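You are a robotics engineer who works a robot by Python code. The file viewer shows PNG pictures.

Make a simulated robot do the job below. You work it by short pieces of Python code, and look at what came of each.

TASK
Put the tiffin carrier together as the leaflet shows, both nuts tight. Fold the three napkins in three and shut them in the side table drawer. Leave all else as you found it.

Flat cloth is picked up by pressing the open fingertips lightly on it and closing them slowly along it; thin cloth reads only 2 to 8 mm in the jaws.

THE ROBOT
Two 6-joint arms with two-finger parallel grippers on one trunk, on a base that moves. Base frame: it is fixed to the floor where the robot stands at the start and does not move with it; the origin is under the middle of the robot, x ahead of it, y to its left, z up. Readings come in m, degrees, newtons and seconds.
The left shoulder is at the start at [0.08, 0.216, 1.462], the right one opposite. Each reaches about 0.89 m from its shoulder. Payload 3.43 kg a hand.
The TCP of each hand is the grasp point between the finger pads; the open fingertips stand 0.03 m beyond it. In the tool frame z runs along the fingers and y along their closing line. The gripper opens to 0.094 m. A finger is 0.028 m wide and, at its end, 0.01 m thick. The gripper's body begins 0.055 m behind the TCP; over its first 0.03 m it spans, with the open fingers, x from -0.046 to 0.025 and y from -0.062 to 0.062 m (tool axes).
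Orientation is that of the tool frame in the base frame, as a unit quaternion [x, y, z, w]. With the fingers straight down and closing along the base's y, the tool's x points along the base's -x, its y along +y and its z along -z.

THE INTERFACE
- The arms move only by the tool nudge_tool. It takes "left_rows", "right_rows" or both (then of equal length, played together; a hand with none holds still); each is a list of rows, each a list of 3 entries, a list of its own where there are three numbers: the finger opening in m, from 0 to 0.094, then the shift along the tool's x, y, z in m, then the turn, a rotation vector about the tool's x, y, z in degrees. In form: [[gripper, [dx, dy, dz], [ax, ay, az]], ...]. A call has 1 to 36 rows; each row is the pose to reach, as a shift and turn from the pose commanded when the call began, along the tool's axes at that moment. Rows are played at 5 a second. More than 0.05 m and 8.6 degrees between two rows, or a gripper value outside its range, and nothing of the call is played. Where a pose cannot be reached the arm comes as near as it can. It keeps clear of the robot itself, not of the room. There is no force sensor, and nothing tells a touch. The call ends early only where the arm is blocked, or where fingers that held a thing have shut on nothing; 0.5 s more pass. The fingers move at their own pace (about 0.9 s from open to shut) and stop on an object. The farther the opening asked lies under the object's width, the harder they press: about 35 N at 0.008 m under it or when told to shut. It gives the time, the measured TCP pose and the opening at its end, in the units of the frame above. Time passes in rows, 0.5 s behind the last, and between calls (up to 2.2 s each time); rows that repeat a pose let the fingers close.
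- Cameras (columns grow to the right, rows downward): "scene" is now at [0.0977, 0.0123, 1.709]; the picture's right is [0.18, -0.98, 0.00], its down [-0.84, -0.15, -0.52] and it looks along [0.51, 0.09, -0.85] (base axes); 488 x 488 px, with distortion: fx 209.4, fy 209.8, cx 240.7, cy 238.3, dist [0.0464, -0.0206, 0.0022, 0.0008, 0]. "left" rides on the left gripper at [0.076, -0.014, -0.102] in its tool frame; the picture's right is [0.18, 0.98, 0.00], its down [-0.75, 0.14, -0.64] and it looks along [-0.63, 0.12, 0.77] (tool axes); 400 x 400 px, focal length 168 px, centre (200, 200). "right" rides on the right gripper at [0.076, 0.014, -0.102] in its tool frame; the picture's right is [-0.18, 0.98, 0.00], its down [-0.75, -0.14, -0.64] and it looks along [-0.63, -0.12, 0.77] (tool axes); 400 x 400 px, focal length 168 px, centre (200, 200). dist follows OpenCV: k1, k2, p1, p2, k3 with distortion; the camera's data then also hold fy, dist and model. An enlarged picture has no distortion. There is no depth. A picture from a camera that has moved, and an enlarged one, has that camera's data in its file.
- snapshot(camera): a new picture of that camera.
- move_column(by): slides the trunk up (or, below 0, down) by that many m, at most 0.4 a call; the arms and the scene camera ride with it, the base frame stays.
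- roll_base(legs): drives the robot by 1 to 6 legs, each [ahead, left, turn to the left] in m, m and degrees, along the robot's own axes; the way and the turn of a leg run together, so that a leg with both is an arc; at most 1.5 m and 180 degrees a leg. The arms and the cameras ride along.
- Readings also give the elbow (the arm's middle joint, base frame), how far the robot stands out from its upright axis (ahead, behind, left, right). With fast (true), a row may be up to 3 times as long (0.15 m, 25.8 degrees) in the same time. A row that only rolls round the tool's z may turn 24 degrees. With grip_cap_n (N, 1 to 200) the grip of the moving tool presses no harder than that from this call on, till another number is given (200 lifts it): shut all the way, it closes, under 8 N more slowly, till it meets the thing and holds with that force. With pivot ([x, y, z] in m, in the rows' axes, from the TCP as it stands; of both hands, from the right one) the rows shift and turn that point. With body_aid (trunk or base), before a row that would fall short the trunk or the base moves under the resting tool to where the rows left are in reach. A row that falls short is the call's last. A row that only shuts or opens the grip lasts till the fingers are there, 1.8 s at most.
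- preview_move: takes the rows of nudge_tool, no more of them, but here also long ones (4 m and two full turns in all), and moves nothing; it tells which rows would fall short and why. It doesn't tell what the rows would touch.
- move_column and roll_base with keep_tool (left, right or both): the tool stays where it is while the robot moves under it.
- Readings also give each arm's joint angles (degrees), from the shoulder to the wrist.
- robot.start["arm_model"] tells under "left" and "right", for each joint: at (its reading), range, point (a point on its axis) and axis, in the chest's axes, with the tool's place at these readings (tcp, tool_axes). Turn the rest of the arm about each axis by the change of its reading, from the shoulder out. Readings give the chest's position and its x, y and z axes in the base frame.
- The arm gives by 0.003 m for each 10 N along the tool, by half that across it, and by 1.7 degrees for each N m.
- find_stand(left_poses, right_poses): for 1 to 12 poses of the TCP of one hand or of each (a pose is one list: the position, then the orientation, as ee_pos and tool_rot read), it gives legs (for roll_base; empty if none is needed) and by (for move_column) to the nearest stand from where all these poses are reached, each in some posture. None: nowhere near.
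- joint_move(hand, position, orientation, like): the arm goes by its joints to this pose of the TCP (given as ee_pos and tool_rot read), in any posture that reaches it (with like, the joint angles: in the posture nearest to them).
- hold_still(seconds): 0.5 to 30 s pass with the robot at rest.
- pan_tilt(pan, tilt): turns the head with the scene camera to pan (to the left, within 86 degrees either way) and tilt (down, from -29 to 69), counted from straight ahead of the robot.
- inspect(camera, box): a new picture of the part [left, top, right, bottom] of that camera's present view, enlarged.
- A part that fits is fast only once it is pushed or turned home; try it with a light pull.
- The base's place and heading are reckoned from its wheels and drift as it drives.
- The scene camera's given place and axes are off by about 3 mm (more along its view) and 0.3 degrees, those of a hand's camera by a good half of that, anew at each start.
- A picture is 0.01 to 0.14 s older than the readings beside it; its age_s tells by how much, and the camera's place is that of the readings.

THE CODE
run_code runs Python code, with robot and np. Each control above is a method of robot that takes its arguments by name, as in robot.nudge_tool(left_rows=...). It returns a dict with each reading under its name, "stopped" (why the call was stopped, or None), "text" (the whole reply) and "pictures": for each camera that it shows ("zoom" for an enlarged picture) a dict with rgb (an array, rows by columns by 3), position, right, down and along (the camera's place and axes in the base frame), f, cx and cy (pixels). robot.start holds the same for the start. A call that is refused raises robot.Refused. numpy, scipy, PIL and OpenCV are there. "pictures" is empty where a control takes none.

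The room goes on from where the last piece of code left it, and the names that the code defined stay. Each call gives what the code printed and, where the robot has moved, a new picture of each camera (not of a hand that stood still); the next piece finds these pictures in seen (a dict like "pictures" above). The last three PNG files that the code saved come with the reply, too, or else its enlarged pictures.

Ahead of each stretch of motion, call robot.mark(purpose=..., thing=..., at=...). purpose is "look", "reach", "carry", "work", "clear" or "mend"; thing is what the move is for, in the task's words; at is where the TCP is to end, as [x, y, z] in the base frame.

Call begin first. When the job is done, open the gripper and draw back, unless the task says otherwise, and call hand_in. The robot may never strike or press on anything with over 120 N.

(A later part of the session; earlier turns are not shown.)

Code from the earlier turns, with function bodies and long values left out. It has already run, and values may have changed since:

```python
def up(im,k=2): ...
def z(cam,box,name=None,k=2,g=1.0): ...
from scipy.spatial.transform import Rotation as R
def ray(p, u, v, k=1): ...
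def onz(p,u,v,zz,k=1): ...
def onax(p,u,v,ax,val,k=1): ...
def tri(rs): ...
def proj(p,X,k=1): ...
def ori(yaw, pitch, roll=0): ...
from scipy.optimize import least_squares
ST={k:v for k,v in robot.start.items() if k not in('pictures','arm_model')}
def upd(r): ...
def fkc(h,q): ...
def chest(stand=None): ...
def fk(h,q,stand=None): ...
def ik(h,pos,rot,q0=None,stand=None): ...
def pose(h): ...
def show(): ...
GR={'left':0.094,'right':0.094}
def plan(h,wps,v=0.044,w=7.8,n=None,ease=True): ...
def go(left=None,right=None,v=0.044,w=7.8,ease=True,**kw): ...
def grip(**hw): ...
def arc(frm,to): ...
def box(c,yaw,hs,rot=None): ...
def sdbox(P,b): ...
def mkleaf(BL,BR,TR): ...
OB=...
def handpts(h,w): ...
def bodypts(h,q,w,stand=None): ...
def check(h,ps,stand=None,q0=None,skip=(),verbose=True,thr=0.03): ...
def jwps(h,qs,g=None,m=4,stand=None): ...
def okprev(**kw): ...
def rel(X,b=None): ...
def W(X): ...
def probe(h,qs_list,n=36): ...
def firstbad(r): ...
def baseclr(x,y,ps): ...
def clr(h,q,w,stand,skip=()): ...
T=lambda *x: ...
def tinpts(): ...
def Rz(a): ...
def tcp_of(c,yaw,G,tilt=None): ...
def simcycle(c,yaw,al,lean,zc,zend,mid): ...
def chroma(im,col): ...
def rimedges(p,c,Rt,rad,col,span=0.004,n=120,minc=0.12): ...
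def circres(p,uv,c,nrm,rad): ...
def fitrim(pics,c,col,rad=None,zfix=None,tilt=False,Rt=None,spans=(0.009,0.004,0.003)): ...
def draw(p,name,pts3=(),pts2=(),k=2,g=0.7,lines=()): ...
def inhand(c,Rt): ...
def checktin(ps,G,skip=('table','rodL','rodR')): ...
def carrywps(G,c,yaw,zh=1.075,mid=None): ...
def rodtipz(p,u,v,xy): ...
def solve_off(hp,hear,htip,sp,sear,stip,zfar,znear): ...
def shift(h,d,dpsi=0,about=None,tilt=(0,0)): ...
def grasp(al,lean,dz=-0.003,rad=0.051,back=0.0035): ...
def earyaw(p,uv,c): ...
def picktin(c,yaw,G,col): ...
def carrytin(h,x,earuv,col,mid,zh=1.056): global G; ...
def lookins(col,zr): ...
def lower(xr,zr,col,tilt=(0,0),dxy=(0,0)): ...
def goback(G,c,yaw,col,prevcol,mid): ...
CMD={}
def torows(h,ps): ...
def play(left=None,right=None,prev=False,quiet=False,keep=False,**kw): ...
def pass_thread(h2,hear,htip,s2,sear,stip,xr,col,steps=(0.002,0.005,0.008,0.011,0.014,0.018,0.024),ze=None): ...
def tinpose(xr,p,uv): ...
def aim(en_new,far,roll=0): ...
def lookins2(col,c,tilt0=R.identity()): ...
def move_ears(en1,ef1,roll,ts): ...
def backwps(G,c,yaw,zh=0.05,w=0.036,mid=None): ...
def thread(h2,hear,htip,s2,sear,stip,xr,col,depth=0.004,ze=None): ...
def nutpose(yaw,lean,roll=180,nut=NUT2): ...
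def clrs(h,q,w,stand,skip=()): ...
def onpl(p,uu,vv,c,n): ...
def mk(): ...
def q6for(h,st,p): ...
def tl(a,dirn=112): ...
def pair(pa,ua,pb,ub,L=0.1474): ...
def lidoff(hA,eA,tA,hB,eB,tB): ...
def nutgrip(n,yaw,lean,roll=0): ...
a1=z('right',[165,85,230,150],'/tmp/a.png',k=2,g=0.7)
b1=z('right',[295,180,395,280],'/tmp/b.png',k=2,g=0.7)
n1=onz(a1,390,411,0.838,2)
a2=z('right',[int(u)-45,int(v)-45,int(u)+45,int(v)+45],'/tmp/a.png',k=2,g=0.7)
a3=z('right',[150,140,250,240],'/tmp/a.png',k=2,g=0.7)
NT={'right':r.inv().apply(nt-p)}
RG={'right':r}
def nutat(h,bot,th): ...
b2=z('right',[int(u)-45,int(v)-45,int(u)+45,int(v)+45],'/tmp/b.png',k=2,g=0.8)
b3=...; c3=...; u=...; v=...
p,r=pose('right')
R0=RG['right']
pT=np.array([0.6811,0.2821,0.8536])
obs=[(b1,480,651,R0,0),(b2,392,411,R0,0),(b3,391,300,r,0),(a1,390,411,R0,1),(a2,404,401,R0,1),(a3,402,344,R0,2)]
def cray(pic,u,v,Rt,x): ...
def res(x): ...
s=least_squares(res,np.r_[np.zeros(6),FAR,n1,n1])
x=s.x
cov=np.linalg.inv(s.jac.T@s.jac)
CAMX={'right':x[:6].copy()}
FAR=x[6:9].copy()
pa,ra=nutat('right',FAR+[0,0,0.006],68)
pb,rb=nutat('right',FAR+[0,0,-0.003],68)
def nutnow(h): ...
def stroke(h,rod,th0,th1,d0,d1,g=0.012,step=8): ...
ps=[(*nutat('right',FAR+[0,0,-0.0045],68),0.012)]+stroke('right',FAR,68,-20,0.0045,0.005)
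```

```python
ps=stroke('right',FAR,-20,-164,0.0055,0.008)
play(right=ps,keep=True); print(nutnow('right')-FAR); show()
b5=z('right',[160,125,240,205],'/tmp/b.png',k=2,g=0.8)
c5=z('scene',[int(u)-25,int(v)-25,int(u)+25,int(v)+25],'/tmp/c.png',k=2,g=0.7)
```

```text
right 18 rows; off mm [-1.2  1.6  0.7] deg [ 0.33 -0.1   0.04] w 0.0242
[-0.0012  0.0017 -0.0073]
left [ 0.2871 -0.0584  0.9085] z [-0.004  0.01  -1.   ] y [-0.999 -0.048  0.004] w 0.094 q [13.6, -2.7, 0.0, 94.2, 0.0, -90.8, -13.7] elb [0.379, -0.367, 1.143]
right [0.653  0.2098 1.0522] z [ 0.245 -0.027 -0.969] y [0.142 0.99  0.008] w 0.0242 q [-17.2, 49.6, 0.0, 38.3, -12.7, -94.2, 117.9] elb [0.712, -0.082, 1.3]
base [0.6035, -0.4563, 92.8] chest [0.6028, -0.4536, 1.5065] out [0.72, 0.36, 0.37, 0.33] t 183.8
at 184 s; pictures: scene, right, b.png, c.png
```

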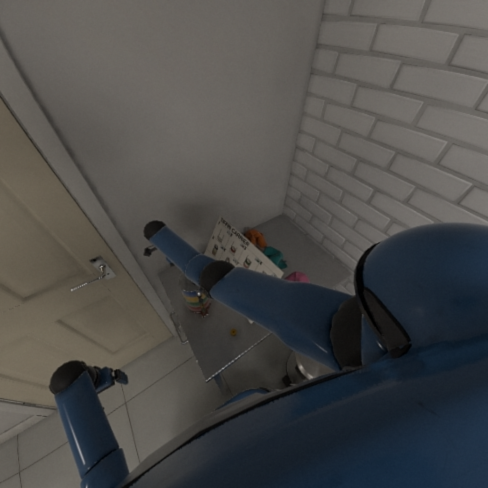

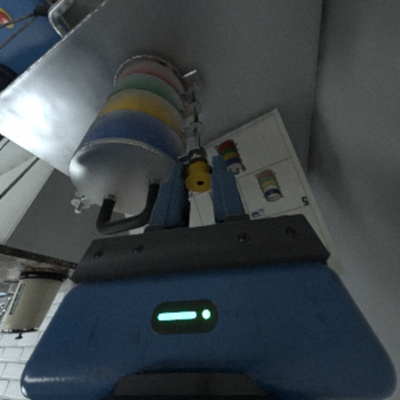

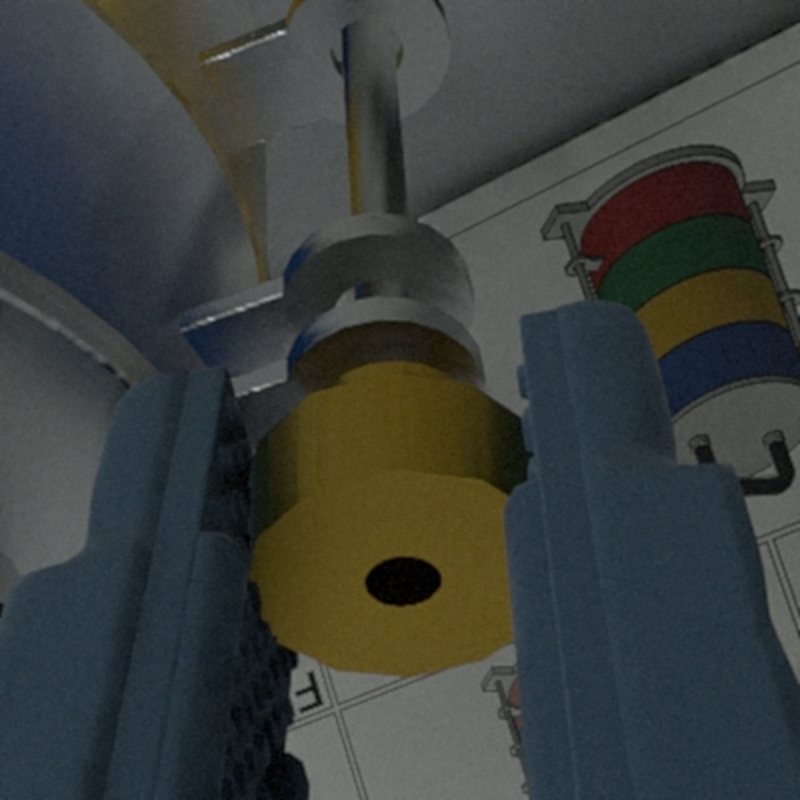

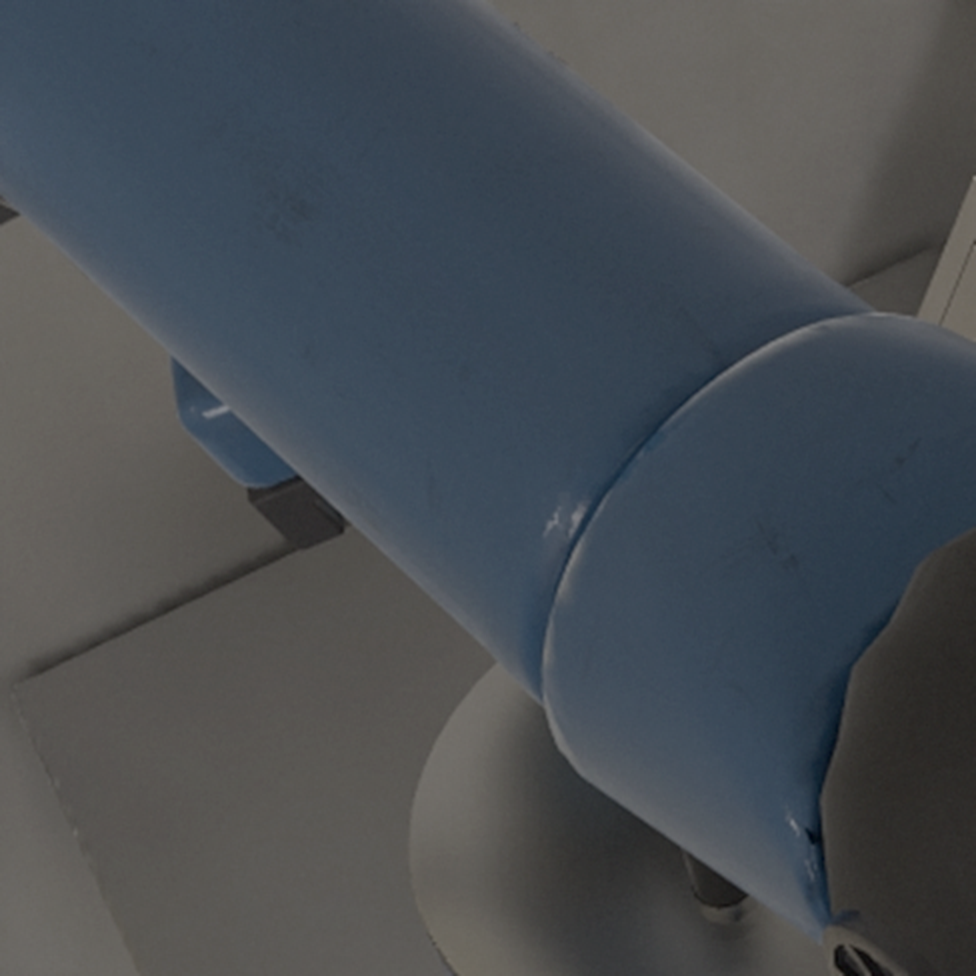

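```python
def upr(h,rod,d,yaw): return np.array(rod)+[0,0,-d+0.036],ori(yaw,0,0)
def yawof(h):
    M=pose(h)[1].as_matrix(); return np.degrees(np.arctan2(-M[1,0],-M[0,0]))
y0=yawof('right'); print(y0)
FAR2=FAR+[-0.0005,0.0005,0]
for yw in (-10,100,200,270): print(yw,ik('right',*upr('right',FAR2,0.007,yw),[-13,40,0,55,0,-100,105-yw])[0].round(0))
pc,rc=CMD['right']
pu,ru=upr('right',FAR2,0.0073,y0+8)
G=0.033
pm=pose('right')[0]
ps=[(pc,rc,G),(pc,rc,G)]
from scipy.spatial.transform import Slerp
sl=Slerp([0,1],R.concatenate([rc,ru]))
for t in (0.3,0.7,1): ps.append((pc+(pu-pc)*t,sl(t),G))
n=12
for i in range(1,n+1): ps.append((*upr('right',FAR2,0.0073,y0+8+(268-y0-8)*i/n),G))
check('right',ps,skip=('rodL',))
robot.mark(purpose='work',thing='nut',at=pu.round(3).tolist())
play(right=ps,keep=True); show()
b6=z('right',[160,125,240,205],'/tmp/b.png',k=2,g=0.8)
c6=z('scene',[int(u)-25,int(v)-25,int(u)+25,int(v)+25],'/tmp/c.png',k=2,g=0.7)
```

```text
-8.261048705770149
-10 [-13.  43.   0.  52.   0. -95. 116.]
100 [-13.  43.   0.  52.   0. -95.   6.]
200 [-13.  43.   0.  52.   0. -95. -94.]
270 [ -13.   43.    0.   52.    0.  -95. -164.]
right 17 rows, ik err 0.0 q end [ -13.   43.    0.   52.    0.  -95. -162.] min [ -17.   43.    0.   39.  -13.  -95. -162.] max [-13.  49.   0.  52.   0. -95. 118.] step 22.0
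   near: {('hand', 'stack'): (0.007, 1), ('hand', 'handle'): (0.01, 11)}
right 17 rows; off mm [-0.1 -0.1  0.6] deg [-0.   -0.16  0.3 ] w 0.0331
left [ 0.2875 -0.0589  0.9089] z [-0.004  0.01  -1.   ] y [-0.999 -0.048  0.004] w 0.094 q [13.6, -2.7, 0.0, 94.2, 0.0, -90.8, -13.7] elb [0.379, -0.367, 1.143]
right [0.6555 0.2082 1.0538] z [ 0.003 -0.    -1.   ] y [ 1.    -0.03   0.003] w 0.0331 q [-12.8, 43.1, 0.0, 52.1, -0.1, -95.2, -162.7] elb [0.741, -0.1, 1.267]
base [0.6035, -0.4563, 92.8] chest [0.6034, -0.4546, 1.5065] out [0.76, 0.36, 0.37, 0.33] t 188.1
at 188 s; pictures: scene, right, b.png, c.png
```

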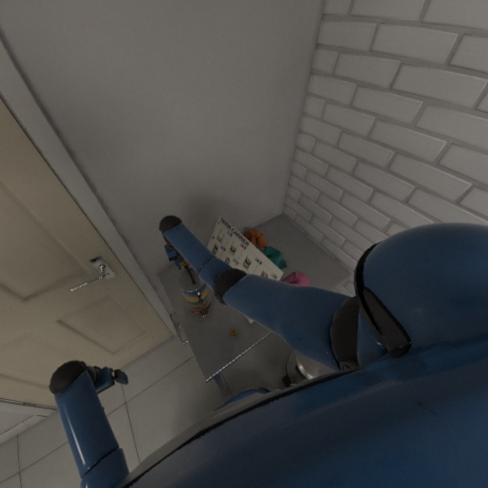

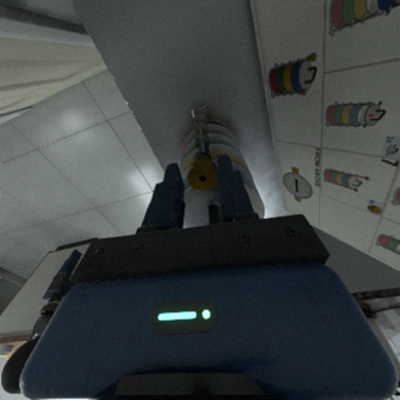

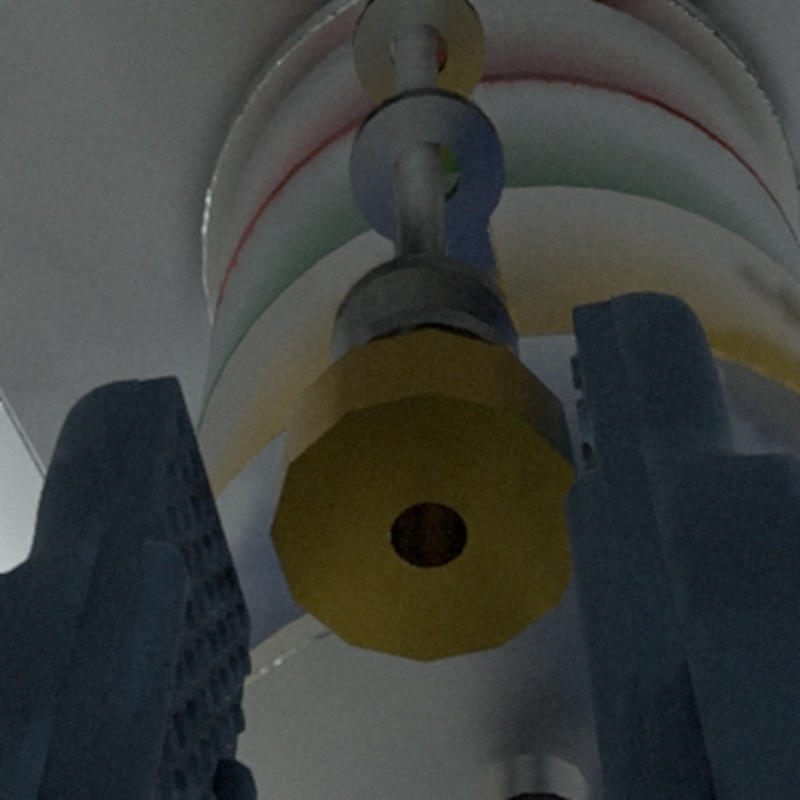

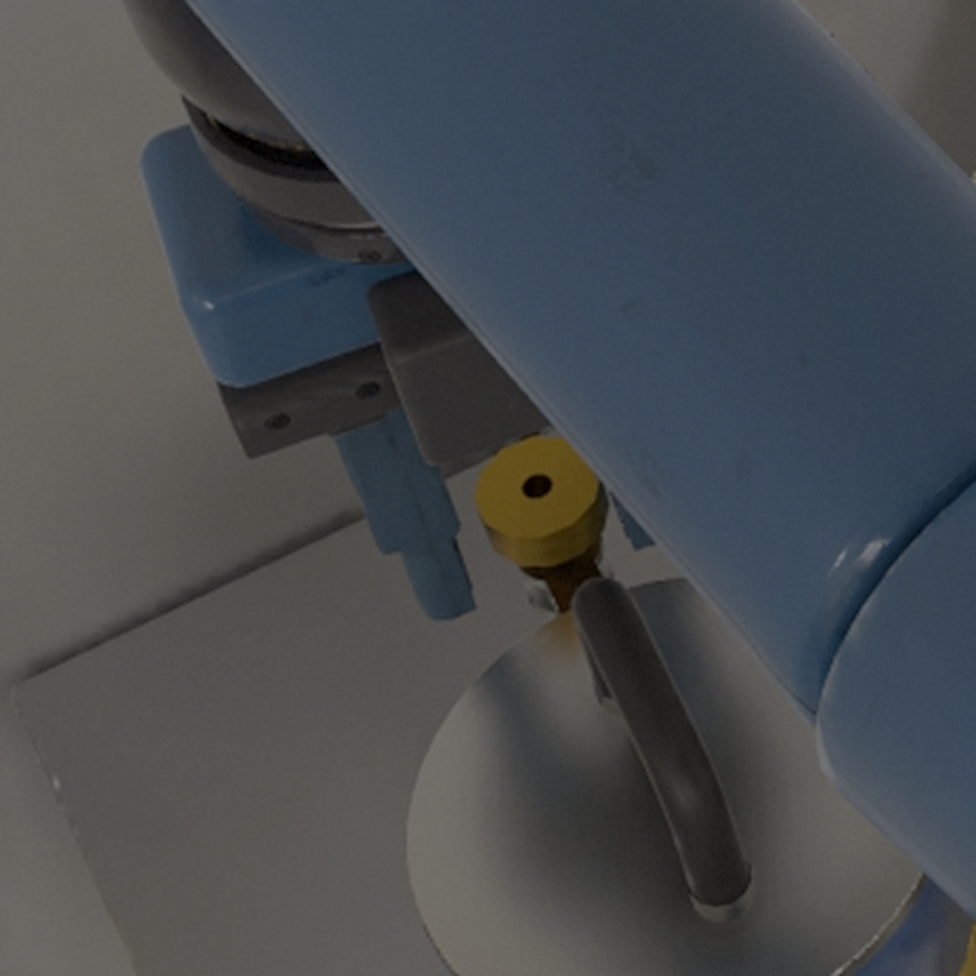

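```python
def conz(h,pic,u,v,zz,Rt=None):
    Rt=pose(h)[1] if Rt is None else Rt
    o,d=cray(pic,u,v,Rt,CAMX[h]); return o+d*(zz-o[2])/d[2]
# nut size from the table view
print(np.linalg.norm(conz('right',a2,285,399,0.8385,R0)-conz('right',a2,524,401,0.8385,R0)))
for zz in (1.036,1.038,1.040,1.042):
    c=conz('right',b6,429,535,zz); print(zz,c,2*np.linalg.norm(conz('right',b6,272,531,zz)-c),np.linalg.norm(conz('right',b6,428,394,zz)-conz('right',b6,426,661,zz)))
    print('  scene',onz(c6,537,486,zz,2)-onz(c3,497,412,1.0654,2)+[0.6576,0.2113,1.0654])
```

```text
0.026215246804618602
1.036 [0.661  0.2123 1.036 ] 0.02617263570969493 0.026138220471781066
  scene [0.6603 0.2119 1.036 ]
1.038 [0.6612 0.2135 1.038 ] 0.025734157902527952 0.025700319233142494
  scene [0.6603 0.2103 1.038 ]
1.04 [0.6614 0.2148 1.04  ] 0.02529568009536098 0.02526241799450395
  scene [0.6602 0.2087 1.04  ]
1.042 [0.6617 0.216  1.042 ] 0.024857202288194234 0.024824516755865406
  scene [0.6601 0.2072 1.042 ]
at 188 s; pictures: none, as the robot has not moved
```

```python
FAR2=np.array([0.6607,0.2120,1.0245]); d=0.0085
CMD['right']=None
play(right=[(*upr('right',FAR2,d,266),G)],keep=True)
grip(right=0.012)
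def ustroke(h,rod,y0,y1,d0,d1,g=0.012,step=16):
    n=int(np.ceil(abs(y1-y0)/step))
    return [(*upr(h,rod,d0+(d1-d0)*i/n,y0+(y1-y0)*i/n),g) for i in range(1,n+1)]
play(right=ustroke('right',FAR2,266,170,d,d+0.001),keep=True); show()
b7=z('right',[160,125,240,205],'/tmp/b.png',k=2,g=0.8)
c7=z('scene',[int(u)-25,int(v)-25,int(u)+25,int(v)+25],'/tmp/c.png',k=2,g=0.7)
```

```text
right 1 rows; off mm [ 0.1 -0.2 -0.7] deg [-0.08 -0.08 -0.21] w 0.0331
{'right': 0.0242} None
right 6 rows; off mm [ 1.3 -1.9  0.7] deg [-0.   -0.   -0.21] w 0.0242
left [ 0.288  -0.0596  0.9093] z [-0.005  0.013 -1.   ] y [-0.999 -0.048  0.004] w 0.094 q [13.6, -2.7, 0.0, 94.2, 0.0, -90.8, -13.7] elb [0.379, -0.367, 1.143]
right [0.662  0.2101 1.0517] z [ 0. -0. -1.] y [-0.177 -0.984  0.   ] w 0.0242 q [-12.1, 43.4, 0.0, 51.0, 0.0, -94.5, -64.8] elb [0.744, -0.098, 1.269]
base [0.6035, -0.4565, 92.8] chest [0.604, -0.4558, 1.5066] out [0.71, 0.36, 0.37, 0.33] t 191.1
at 191 s; pictures: scene, right, b.png, c.png
```

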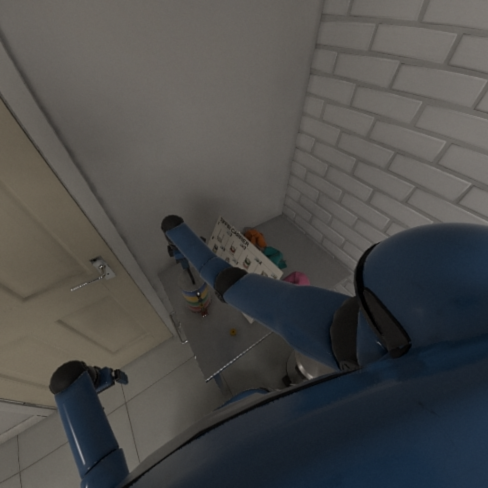

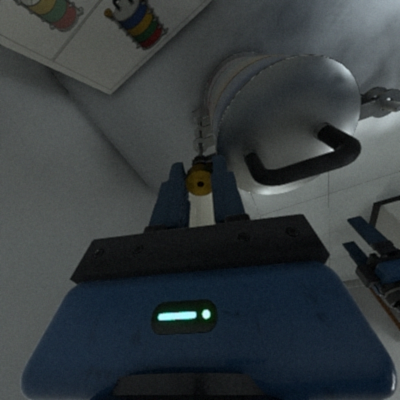

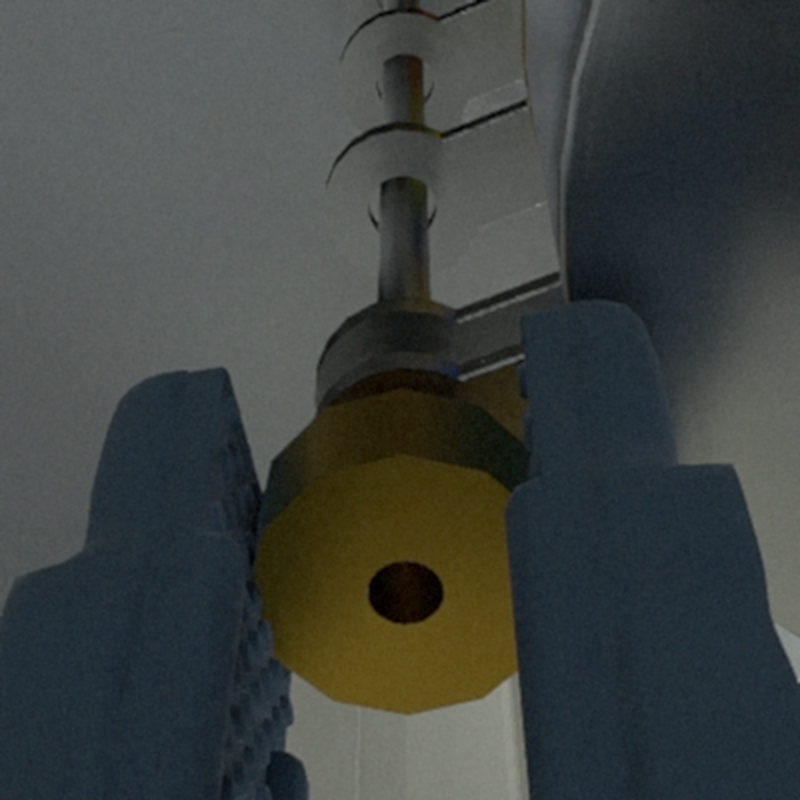

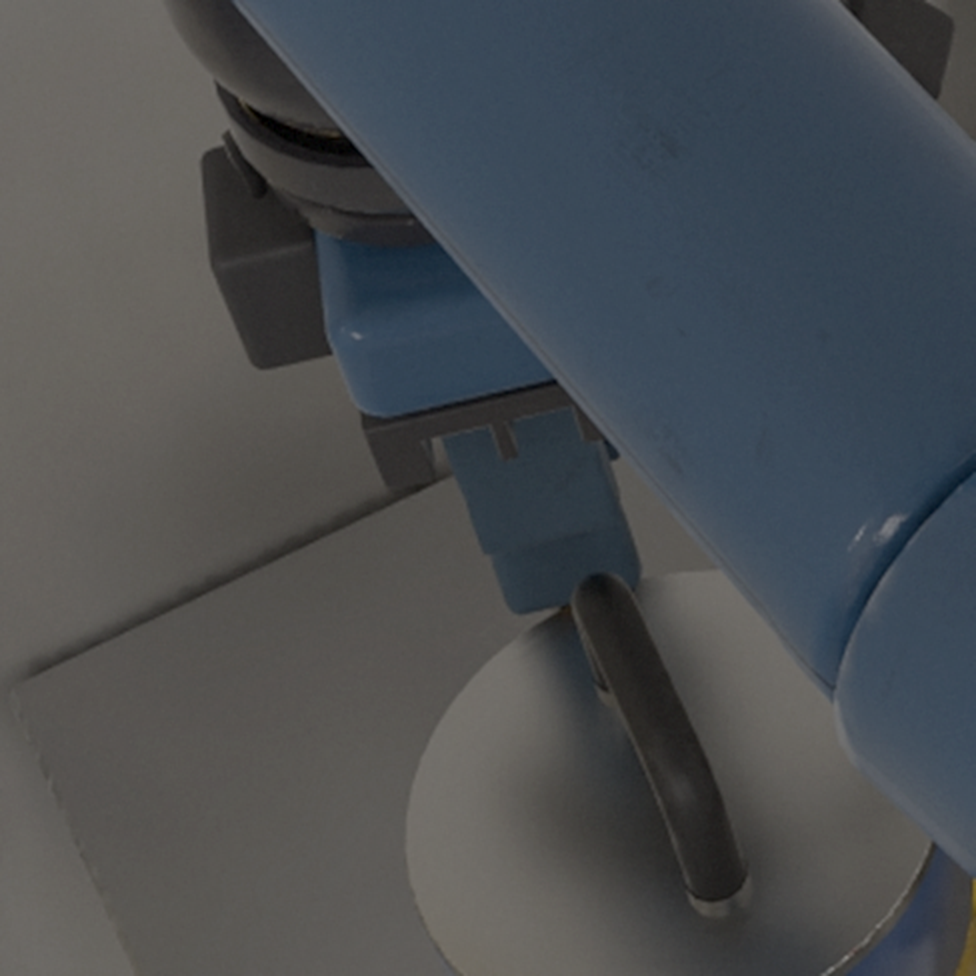

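```python
p,r=pose('right')
for zz in (1.034,1.036,1.038):
    c=conz('right',b7,405,592,zz); print(zz,c,r.inv().apply(c-p),np.linalg.norm(conz('right',b7,403,455,zz)-conz('right',b7,409,714,zz)))
e=z('right',[340,60,400,130],'/tmp/b.png',k=2,g=0.8)
s=robot.snapshot(camera='scene')['pictures']['scene']
c8=z('scene',[165,255,235,325],'/tmp/c.png',k=2,g=0.7)
```

```text
1.034 [0.6611 0.2106 1.034 ] [-0.001  -0.0003  0.0177] 0.02662671833426236
1.036 [0.6624 0.2101 1.036 ] [ 0.0004 -0.0001  0.0157] 0.026179869439546647
1.038 [0.6637 0.2097 1.038 ] [0.0017 0.0001 0.0137] 0.025733020544831134
at 191 s; pictures: b.png, c.png
```

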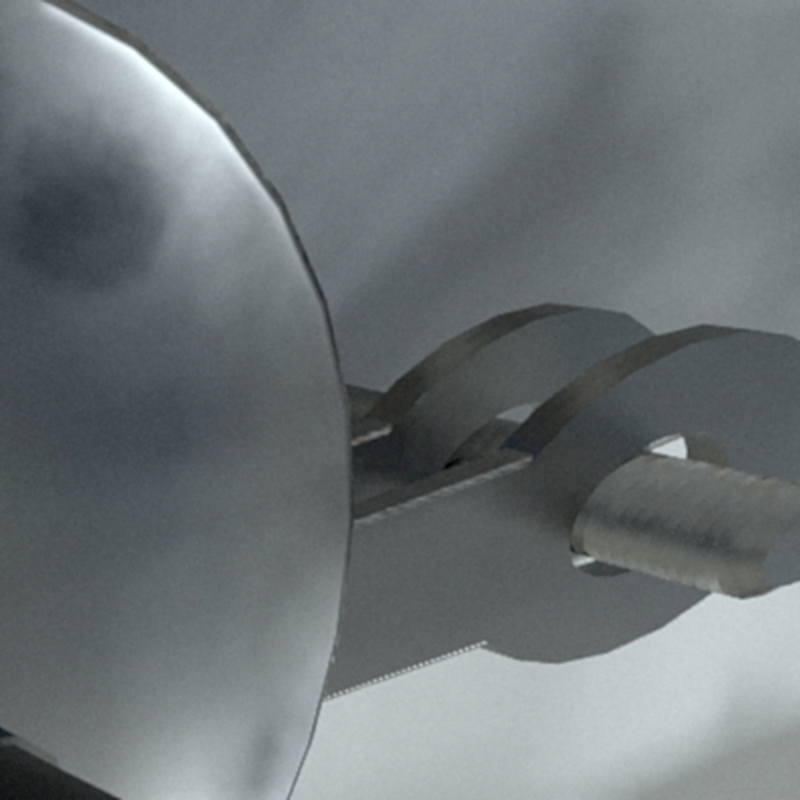

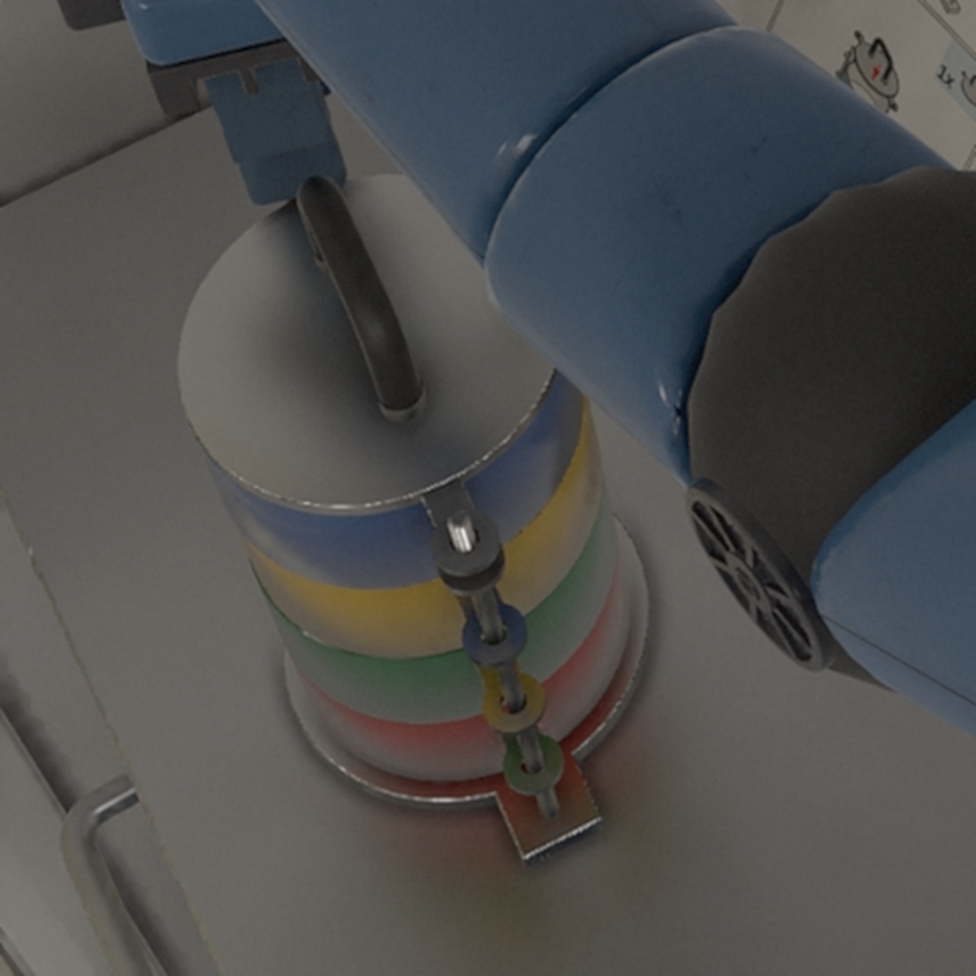

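```python
play(right=ustroke('right',FAR2,170,60,0.0095,0.0102,step=19),keep=True); print(pose('right')[0],ST['chest position'])
b8=z('right',[160,125,240,205],'/tmp/b.png',k=2,g=0.8)
c9=z('scene',[165,255,235,325],'/tmp/c.png',k=2,g=0.7)
```

```text
right 6 rows; off mm [-2.  -2.2  1.1] deg [-0.21  0.14 -0.41] w 0.0242
[0.6587 0.2098 1.0514] [0.6026, -0.4561, 1.5065]
at 193 s; pictures: scene, right, b.png, c.png
```

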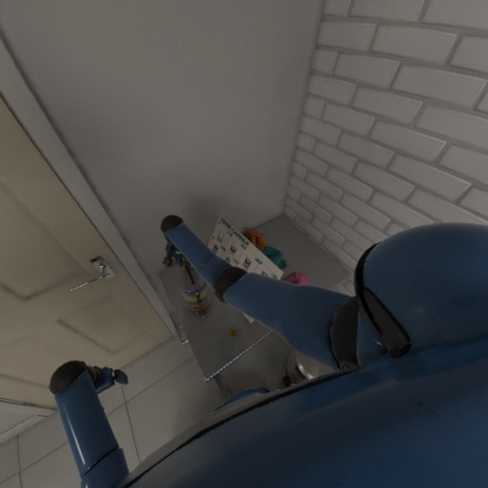

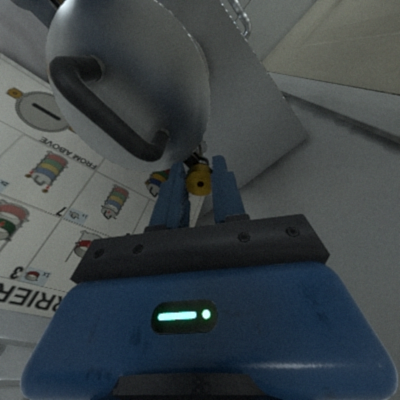

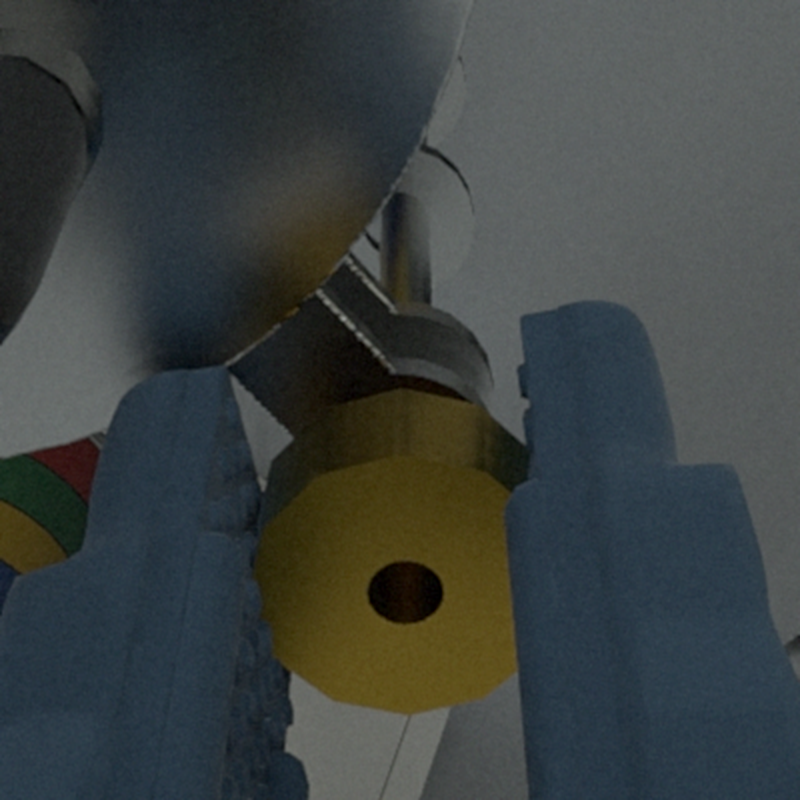

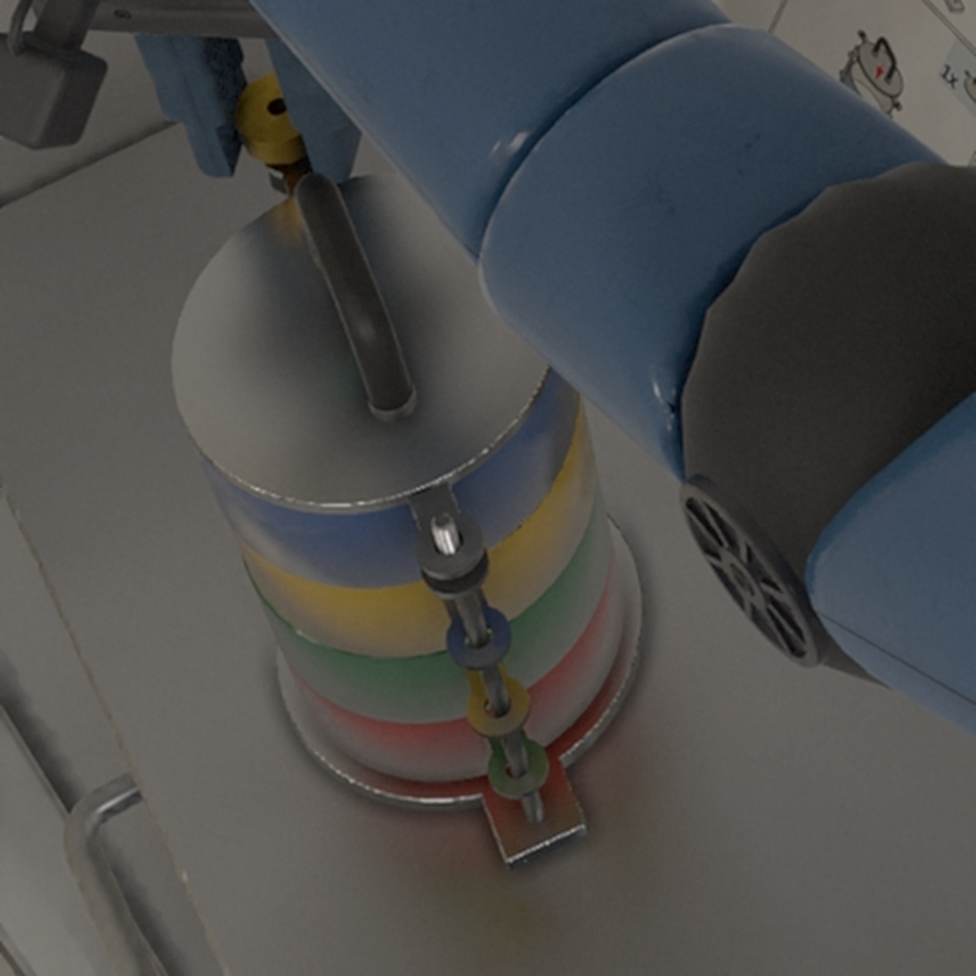

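```python
def upe(rod,d,yaw,e):
    r=ori(yaw,0,0); return np.array(rod)+[0,0,-d+0.036]-r.apply([e[0],e[1],0]),r
def ustroke(rod,y0,y1,d0,d1,e=(0,0),g=0.012,step=19):
    n=int(np.ceil(abs(y1-y0)/step))
    return [(*upe(rod,d0+(d1-d0)*i/n,y0+(y1-y0)*i/n,e),g) for i in range(1,n+1)]
FAR2=np.array([0.6592,0.2110,1.0245]); E=(-0.0018,0)
play(right=ustroke(FAR2,60,-58,0.0100,0.0104,E),keep=True); print(pose('right')[0],ST['chest position'],ST['right_joint angles'])
b9=z('right',[160,125,240,205],'/tmp/b.png',k=2,g=0.8)
c9=z('scene',[165,255,235,325],'/tmp/c.png',k=2,g=0.7)
```

```text
Traceback (most recent call last):
  File "code121", line 7, in <module>
    play(right=ustroke(FAR2,60,-58,0.0100,0.0104,E),keep=True); print(pose('right')[0],ST['chest position'],ST['right_joint angles'])
    ~~~~^^^^^^^^^^^^^^^^^^^^^^^^^^^^^^^^^^^^^^^^^^^^^^^^^^^^^^
  File "code64", line 23, in play
    r=upd(robot.nudge_tool(**{h+'_rows':torows(h,ps[i:i+36]) for h,ps in d.items()},**kw))
          ~~~~~~~~~~~~~~~~^^^^^^^^^^^^^^^^^^^^^^^^^^^^^^^^^^^^^^^^^^^^^^^^^^^^^^^^^^^^^^^
Refused: row 1 steps farther than a row can; nothing moved
at 193 s; pictures: scene
```

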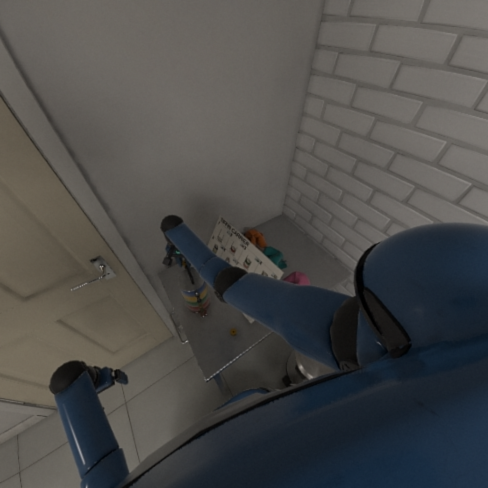

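```python
ps=[(*upe(FAR2,0.0100,52,E),0.012)]+ustroke(FAR2,52,-58,0.0100,0.0104,E,step=16)
try: play(right=ps,keep=True)
except robot.Refused as ex:
    print(ex); play(right=ustroke(FAR2,60,-58,0.0100,0.0104,E,step=8.4),keep=True)
print(pose('right')[0],ST['chest position'],ST['right_joint angles'])
b9=z('right',[160,125,240,205],'/tmp/b.png',k=2,g=0.8)
c9=z('scene',[165,255,235,325],'/tmp/c.png',k=2,g=0.7)
```

```text
right 8 rows; off mm [0.2 1.1 0.9] deg [ 0.    0.   -0.41] w 0.0242
[0.6584 0.2136 1.051 ] [0.6032, -0.4543, 1.5065] [-12.3, 44.2, 0.0, 49.6, 0.0, -93.8, 163.6]
at 195 s; pictures: scene, right, b.png, c.png
```

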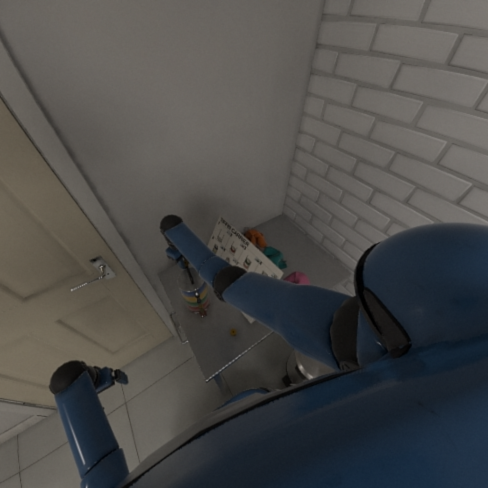

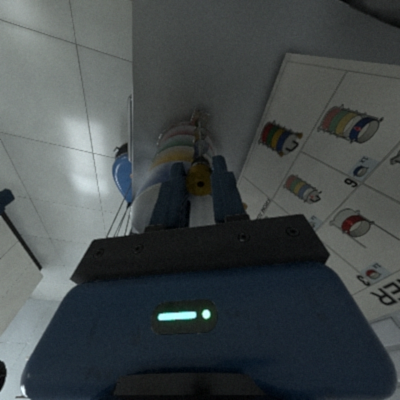

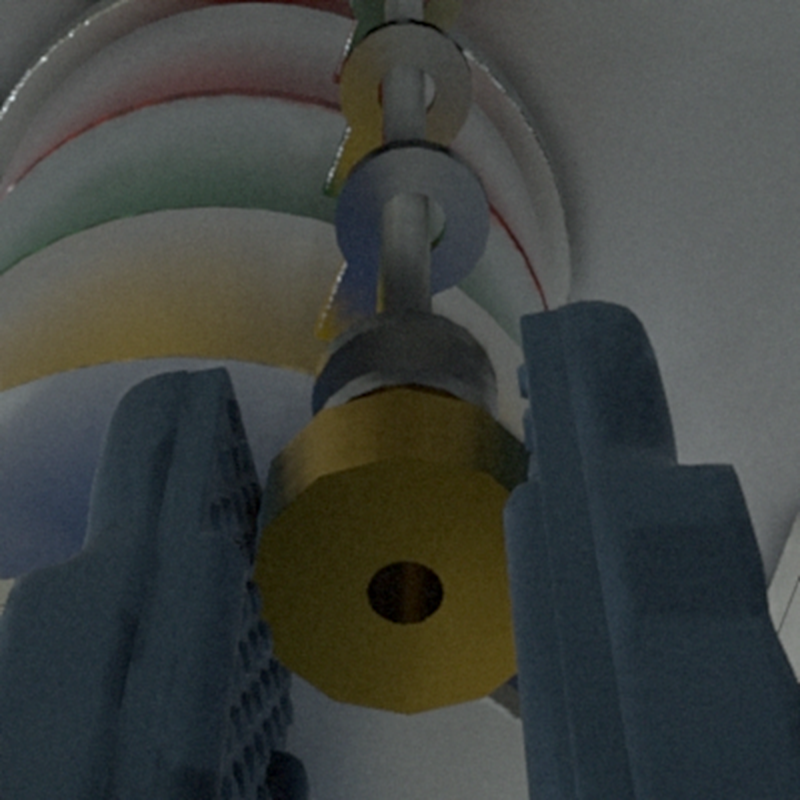

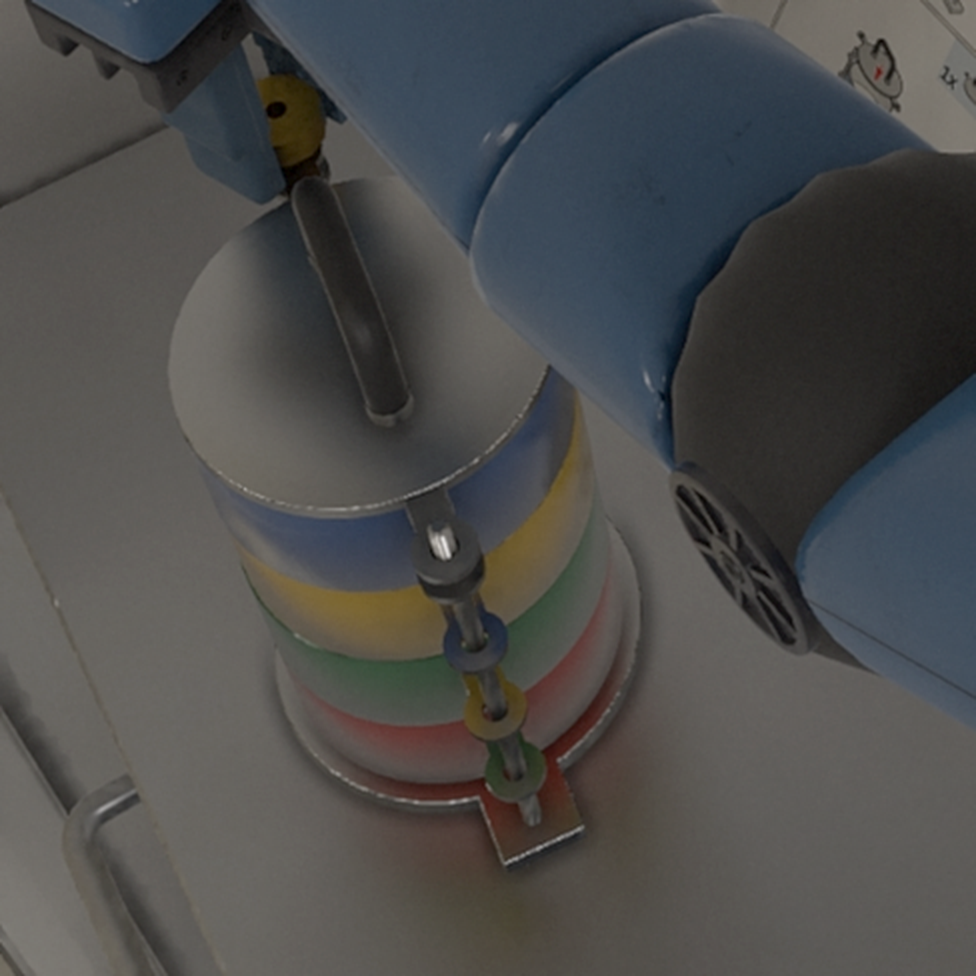

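```python
NF=np.array([0.6594,0.2115,1.033])
dS=NF-onz(c9,277,110,1.033,2); print('scene corr',dS)
NEAR=onz(c9,440,530,1.0245,2)+dS; print(NEAR,np.linalg.norm((NEAR-NF)[:2]))
print('post',onz(c9,388,413,1.014,2)+dS, 'bar',onz(c9,348,275,1.056,2)+dS)
C=(NF+NEAR)/2; print(C)
OB['rodR']=box([*NEAR[:2],0.922],0,[0.01,0.01,0.103]); OB['rodL']=box([*NF[:2],0.926],0,[0.013,0.013,0.108]); OB['stack']=box([*C[:2],0.915],0,[0.05,0.05,0.097]); OB['handle']=box([*C[:2],1.034],90,[0.034,0.006,0.023])
OB['lever']=box([0.28,0.32,1.03],6,[0.08,0.04,0.02])
for yw in (0,10,20):
  for ln in (75,82,90):
    for rl in (90,-90):
        r=ori(yw,ln,rl); p=np.r_[C[:2],1.0515]-r.apply([0,0,0.018])
        best=None
        for q0 in ([0,30,0,60,60,-70,0],[0,30,0,60,-60,-70,0],[0,30,0,60,90,-80,90],[0,30,0,60,-90,-80,-90]):
            q,e=ik('left',p,r,q0)
            if best is None or e<best[1]-1e-6: best=(q,e)
        print(yw,ln,rl,best[0].round(0),round(best[1],4),clrs('left',best[0],0.03,None,skip=('handle',)))
for dz in (0.036-0.012,0.036+0.02):
    print(ik('right',NEAR+[0,0,dz],ori(266,0,0),[-15,20,0,90,0,-110,-160]))
```

```text
scene corr [-0.0043 -0.0057  0.    ]
[0.6578 0.0606 1.0245] 0.15094782316362568
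post [0.6569 0.1084 1.014 ] bar [0.6596 0.1294 1.056 ]
[0.6586 0.136  1.0288]
0 75 90 [  -9.   32.    0.   44. -103.   80.  -12.] 0.0 {'hand-stack': 0.012}
0 75 -90 [ -9.  32.   0.  44.  77. -80. -12.] 0.0 {'hand-stack': 0.012}
0 82 90 [ -9.  36.   0.  32. -95.  82. -21.] 0.0 {'hand-stack': 0.013}
0 82 -90 [ -9.  36.   0.  32.  85. -82. -21.] 0.0 {'hand-stack': 0.013}
0 90 90 [ -9.  43.   0.  12. -87.  84. -34.] 0.007 {'hand-stack': 0.017}
0 90 -90 [ -9.  43.   0.  12.  93. -84. -34.] 0.007 {'hand-stack': 0.017}
10 75 90 [ -10.   24.    0.   59. -103.   71.   -3.] 0.0 {'hand-stack': 0.012}
10 75 -90 [-10.  23.   0.  59.  77. -71.  -3.] 0.0 {'hand-stack': 0.012}
10 82 90 [-10.  25.   0.  51. -94.  72. -12.] 0.0 {'hand-stack': 0.013}
10 82 -90 [-10.  25.   0.  51.  86. -72. -12.] 0.0 {'hand-stack': 0.013}
10 90 90 [ -9.  29.   0.  39. -84.  75. -23.] 0.0 {'hand-stack': 0.014}
10 90 -90 [ -9.  29.   0.  39.  96. -75. -23.] 0.0 {'hand-stack': 0.014}
20 75 90 [ -12.   17.    0.   69. -105.   61.    3.] 0.0 {'hand-stack': 0.012}
20 75 -90 [-12.  17.   0.  69.  75. -61.   3.] 0.0 {'hand-stack': 0.012}
20 82 90 [-11.  17.   0.  63. -94.  61.  -7.] 0.0 {'hand-stack': 0.013}
20 82 -90 [-11.  17.   0.  63.  86. -61.  -7.] 0.0 {'hand-stack': 0.013}
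20 90 90 [-11.  20.   0.  54. -81.  63. -19.] 0.0 {'hand-stack': 0.014}
20 90 -90 [-11.  20.   0.  54.  99. -63. -19.] 0.0 {'hand-stack': 0.01}
(array([ -17.4673,   17.3857,    0.    ,   94.0779,    0.0065, -111.454 , -155.6931]), 3.002787063252185e-09)
(array([ -17.4672,   18.2197,    0.    ,   98.1582,    0.0062, -115.    , -155.6927]), 0.006220299050174477)
at 195 s; pictures: none, as the robot has not moved
```

```python
rL=ori(8,80,-90); pL=np.r_[C[:2]+[0,0.001],1.051]-rL.apply([0,0,0.018]); pre=pL-rL.apply([0,0,0.075])
qp,e=ik('left',pre,rL,[-10,26,0,50,83,-73,-11]); print(qp.round(0),e,rL.as_matrix().round(2))
GR['left']=0.094
wl=jwps('left',[qp],g=None,m=5); wl=[(p,r,0.094+(0.032-0.094)*(i+1)/5) for i,(p,r,_) in enumerate(wl)]
def windback(rod,d,y0,y1,e0,G=0.032,step=23):
    pc,rc=CMD['right']; pn=upe(rod,d,y0,(0,0))[0]
    ps=[(pc,rc,G),(pc,rc,G),(pn,ori(y0+6,0,0),G)]
    n=int(np.ceil((y1-y0-6)/step))
    return ps+[(*upe(rod,d,y0+6+(y1-y0-6)*i/n,(0,0)),G) for i in range(1,n+1)]
FAR2=np.array([0.6594,0.2116,1.0245]); d=0.0100
pr=windback(FAR2,d,-58,272,E)
pl=plan('left',wl,n=len(pr)); print(len(plan('left',wl)),len(pr))
check('left',pl); check('right',pr,skip=('rodL',))
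robot.mark(purpose='reach',thing='tiffin carrier lid handle, to steady it',at=pL.round(3).tolist())
play(left=pl,right=pr,keep=True); show()
hl=z('left',[130,90,270,230],'/tmp/a.png',k=2,g=0.8)
b10=z('right',[160,125,240,205],'/tmp/b.png',k=2,g=0.8)
print(proj(hl,[np.r_[C[:2],1.051],np.r_[C[:2],1.014]],2))
```

```text
[ -1.  23.   0.  59.  81. -83.  -7.] 1.9607776117376117e-13 [[ 0.14 -0.17  0.98]
 [-0.99 -0.02  0.14]
 [-0.   -0.98 -0.17]]
12 18
left 18 rows, ik err 0.0 q end [ -1.  23.   0.  59.  81. -83.  -7.] min [ -1.  -2.   0.  59.   3. -91. -13.] max [ 13.  23.   0.  93.  81. -83.  -7.] step 5.0
   near: {('hand', 'stack'): (0.025, 16)}
right 18 rows, ik err 0.0 q end [ -12.   44.    0.   50.    0.  -94. -167.] min [ -12.   44.    0.   50.    0.  -94. -167.] max [-12.  44.   0.  51.   0. -94. 163.] step 22.0
   near: {('hand', 'stack'): (0.008, 0), ('hand', 'handle'): (0.012, 3)}
left 18 rows; off mm [ 1.1 -0.6  0.8] deg [ 0.04  0.07 -0.23] w 0.032
right 18 rows; off mm [ 0.4 -0.2 -0.3] deg [ 0.   -0.16 -0.22] w 0.0324
left [0.569  0.1237 1.0679] z [ 0.976  0.133 -0.175] y [-0.173 -0.023 -0.985] w 0.032 q [-1.0, 22.5, 0.0, 59.4, 80.8, -82.7, -7.1] elb [0.379, -0.213, 1.186]
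right [0.6598 0.2114 1.0502] z [ 0.003  0.    -1.   ] y [1.    0.031 0.003] w 0.0324 q [-12.3, 43.6, 0.0, 50.5, -0.1, -94.2, -166.7] elb [0.743, -0.097, 1.27]
base [0.6035, -0.4563, 92.8] chest [0.6034, -0.4544, 1.5065] out [0.77, 0.36, 0.37, 0.33] t 199.3
[[402.8016 312.9659]
 [567.9924 331.5059]]
at 199 s; pictures: scene, right, left, a.png, b.png
```

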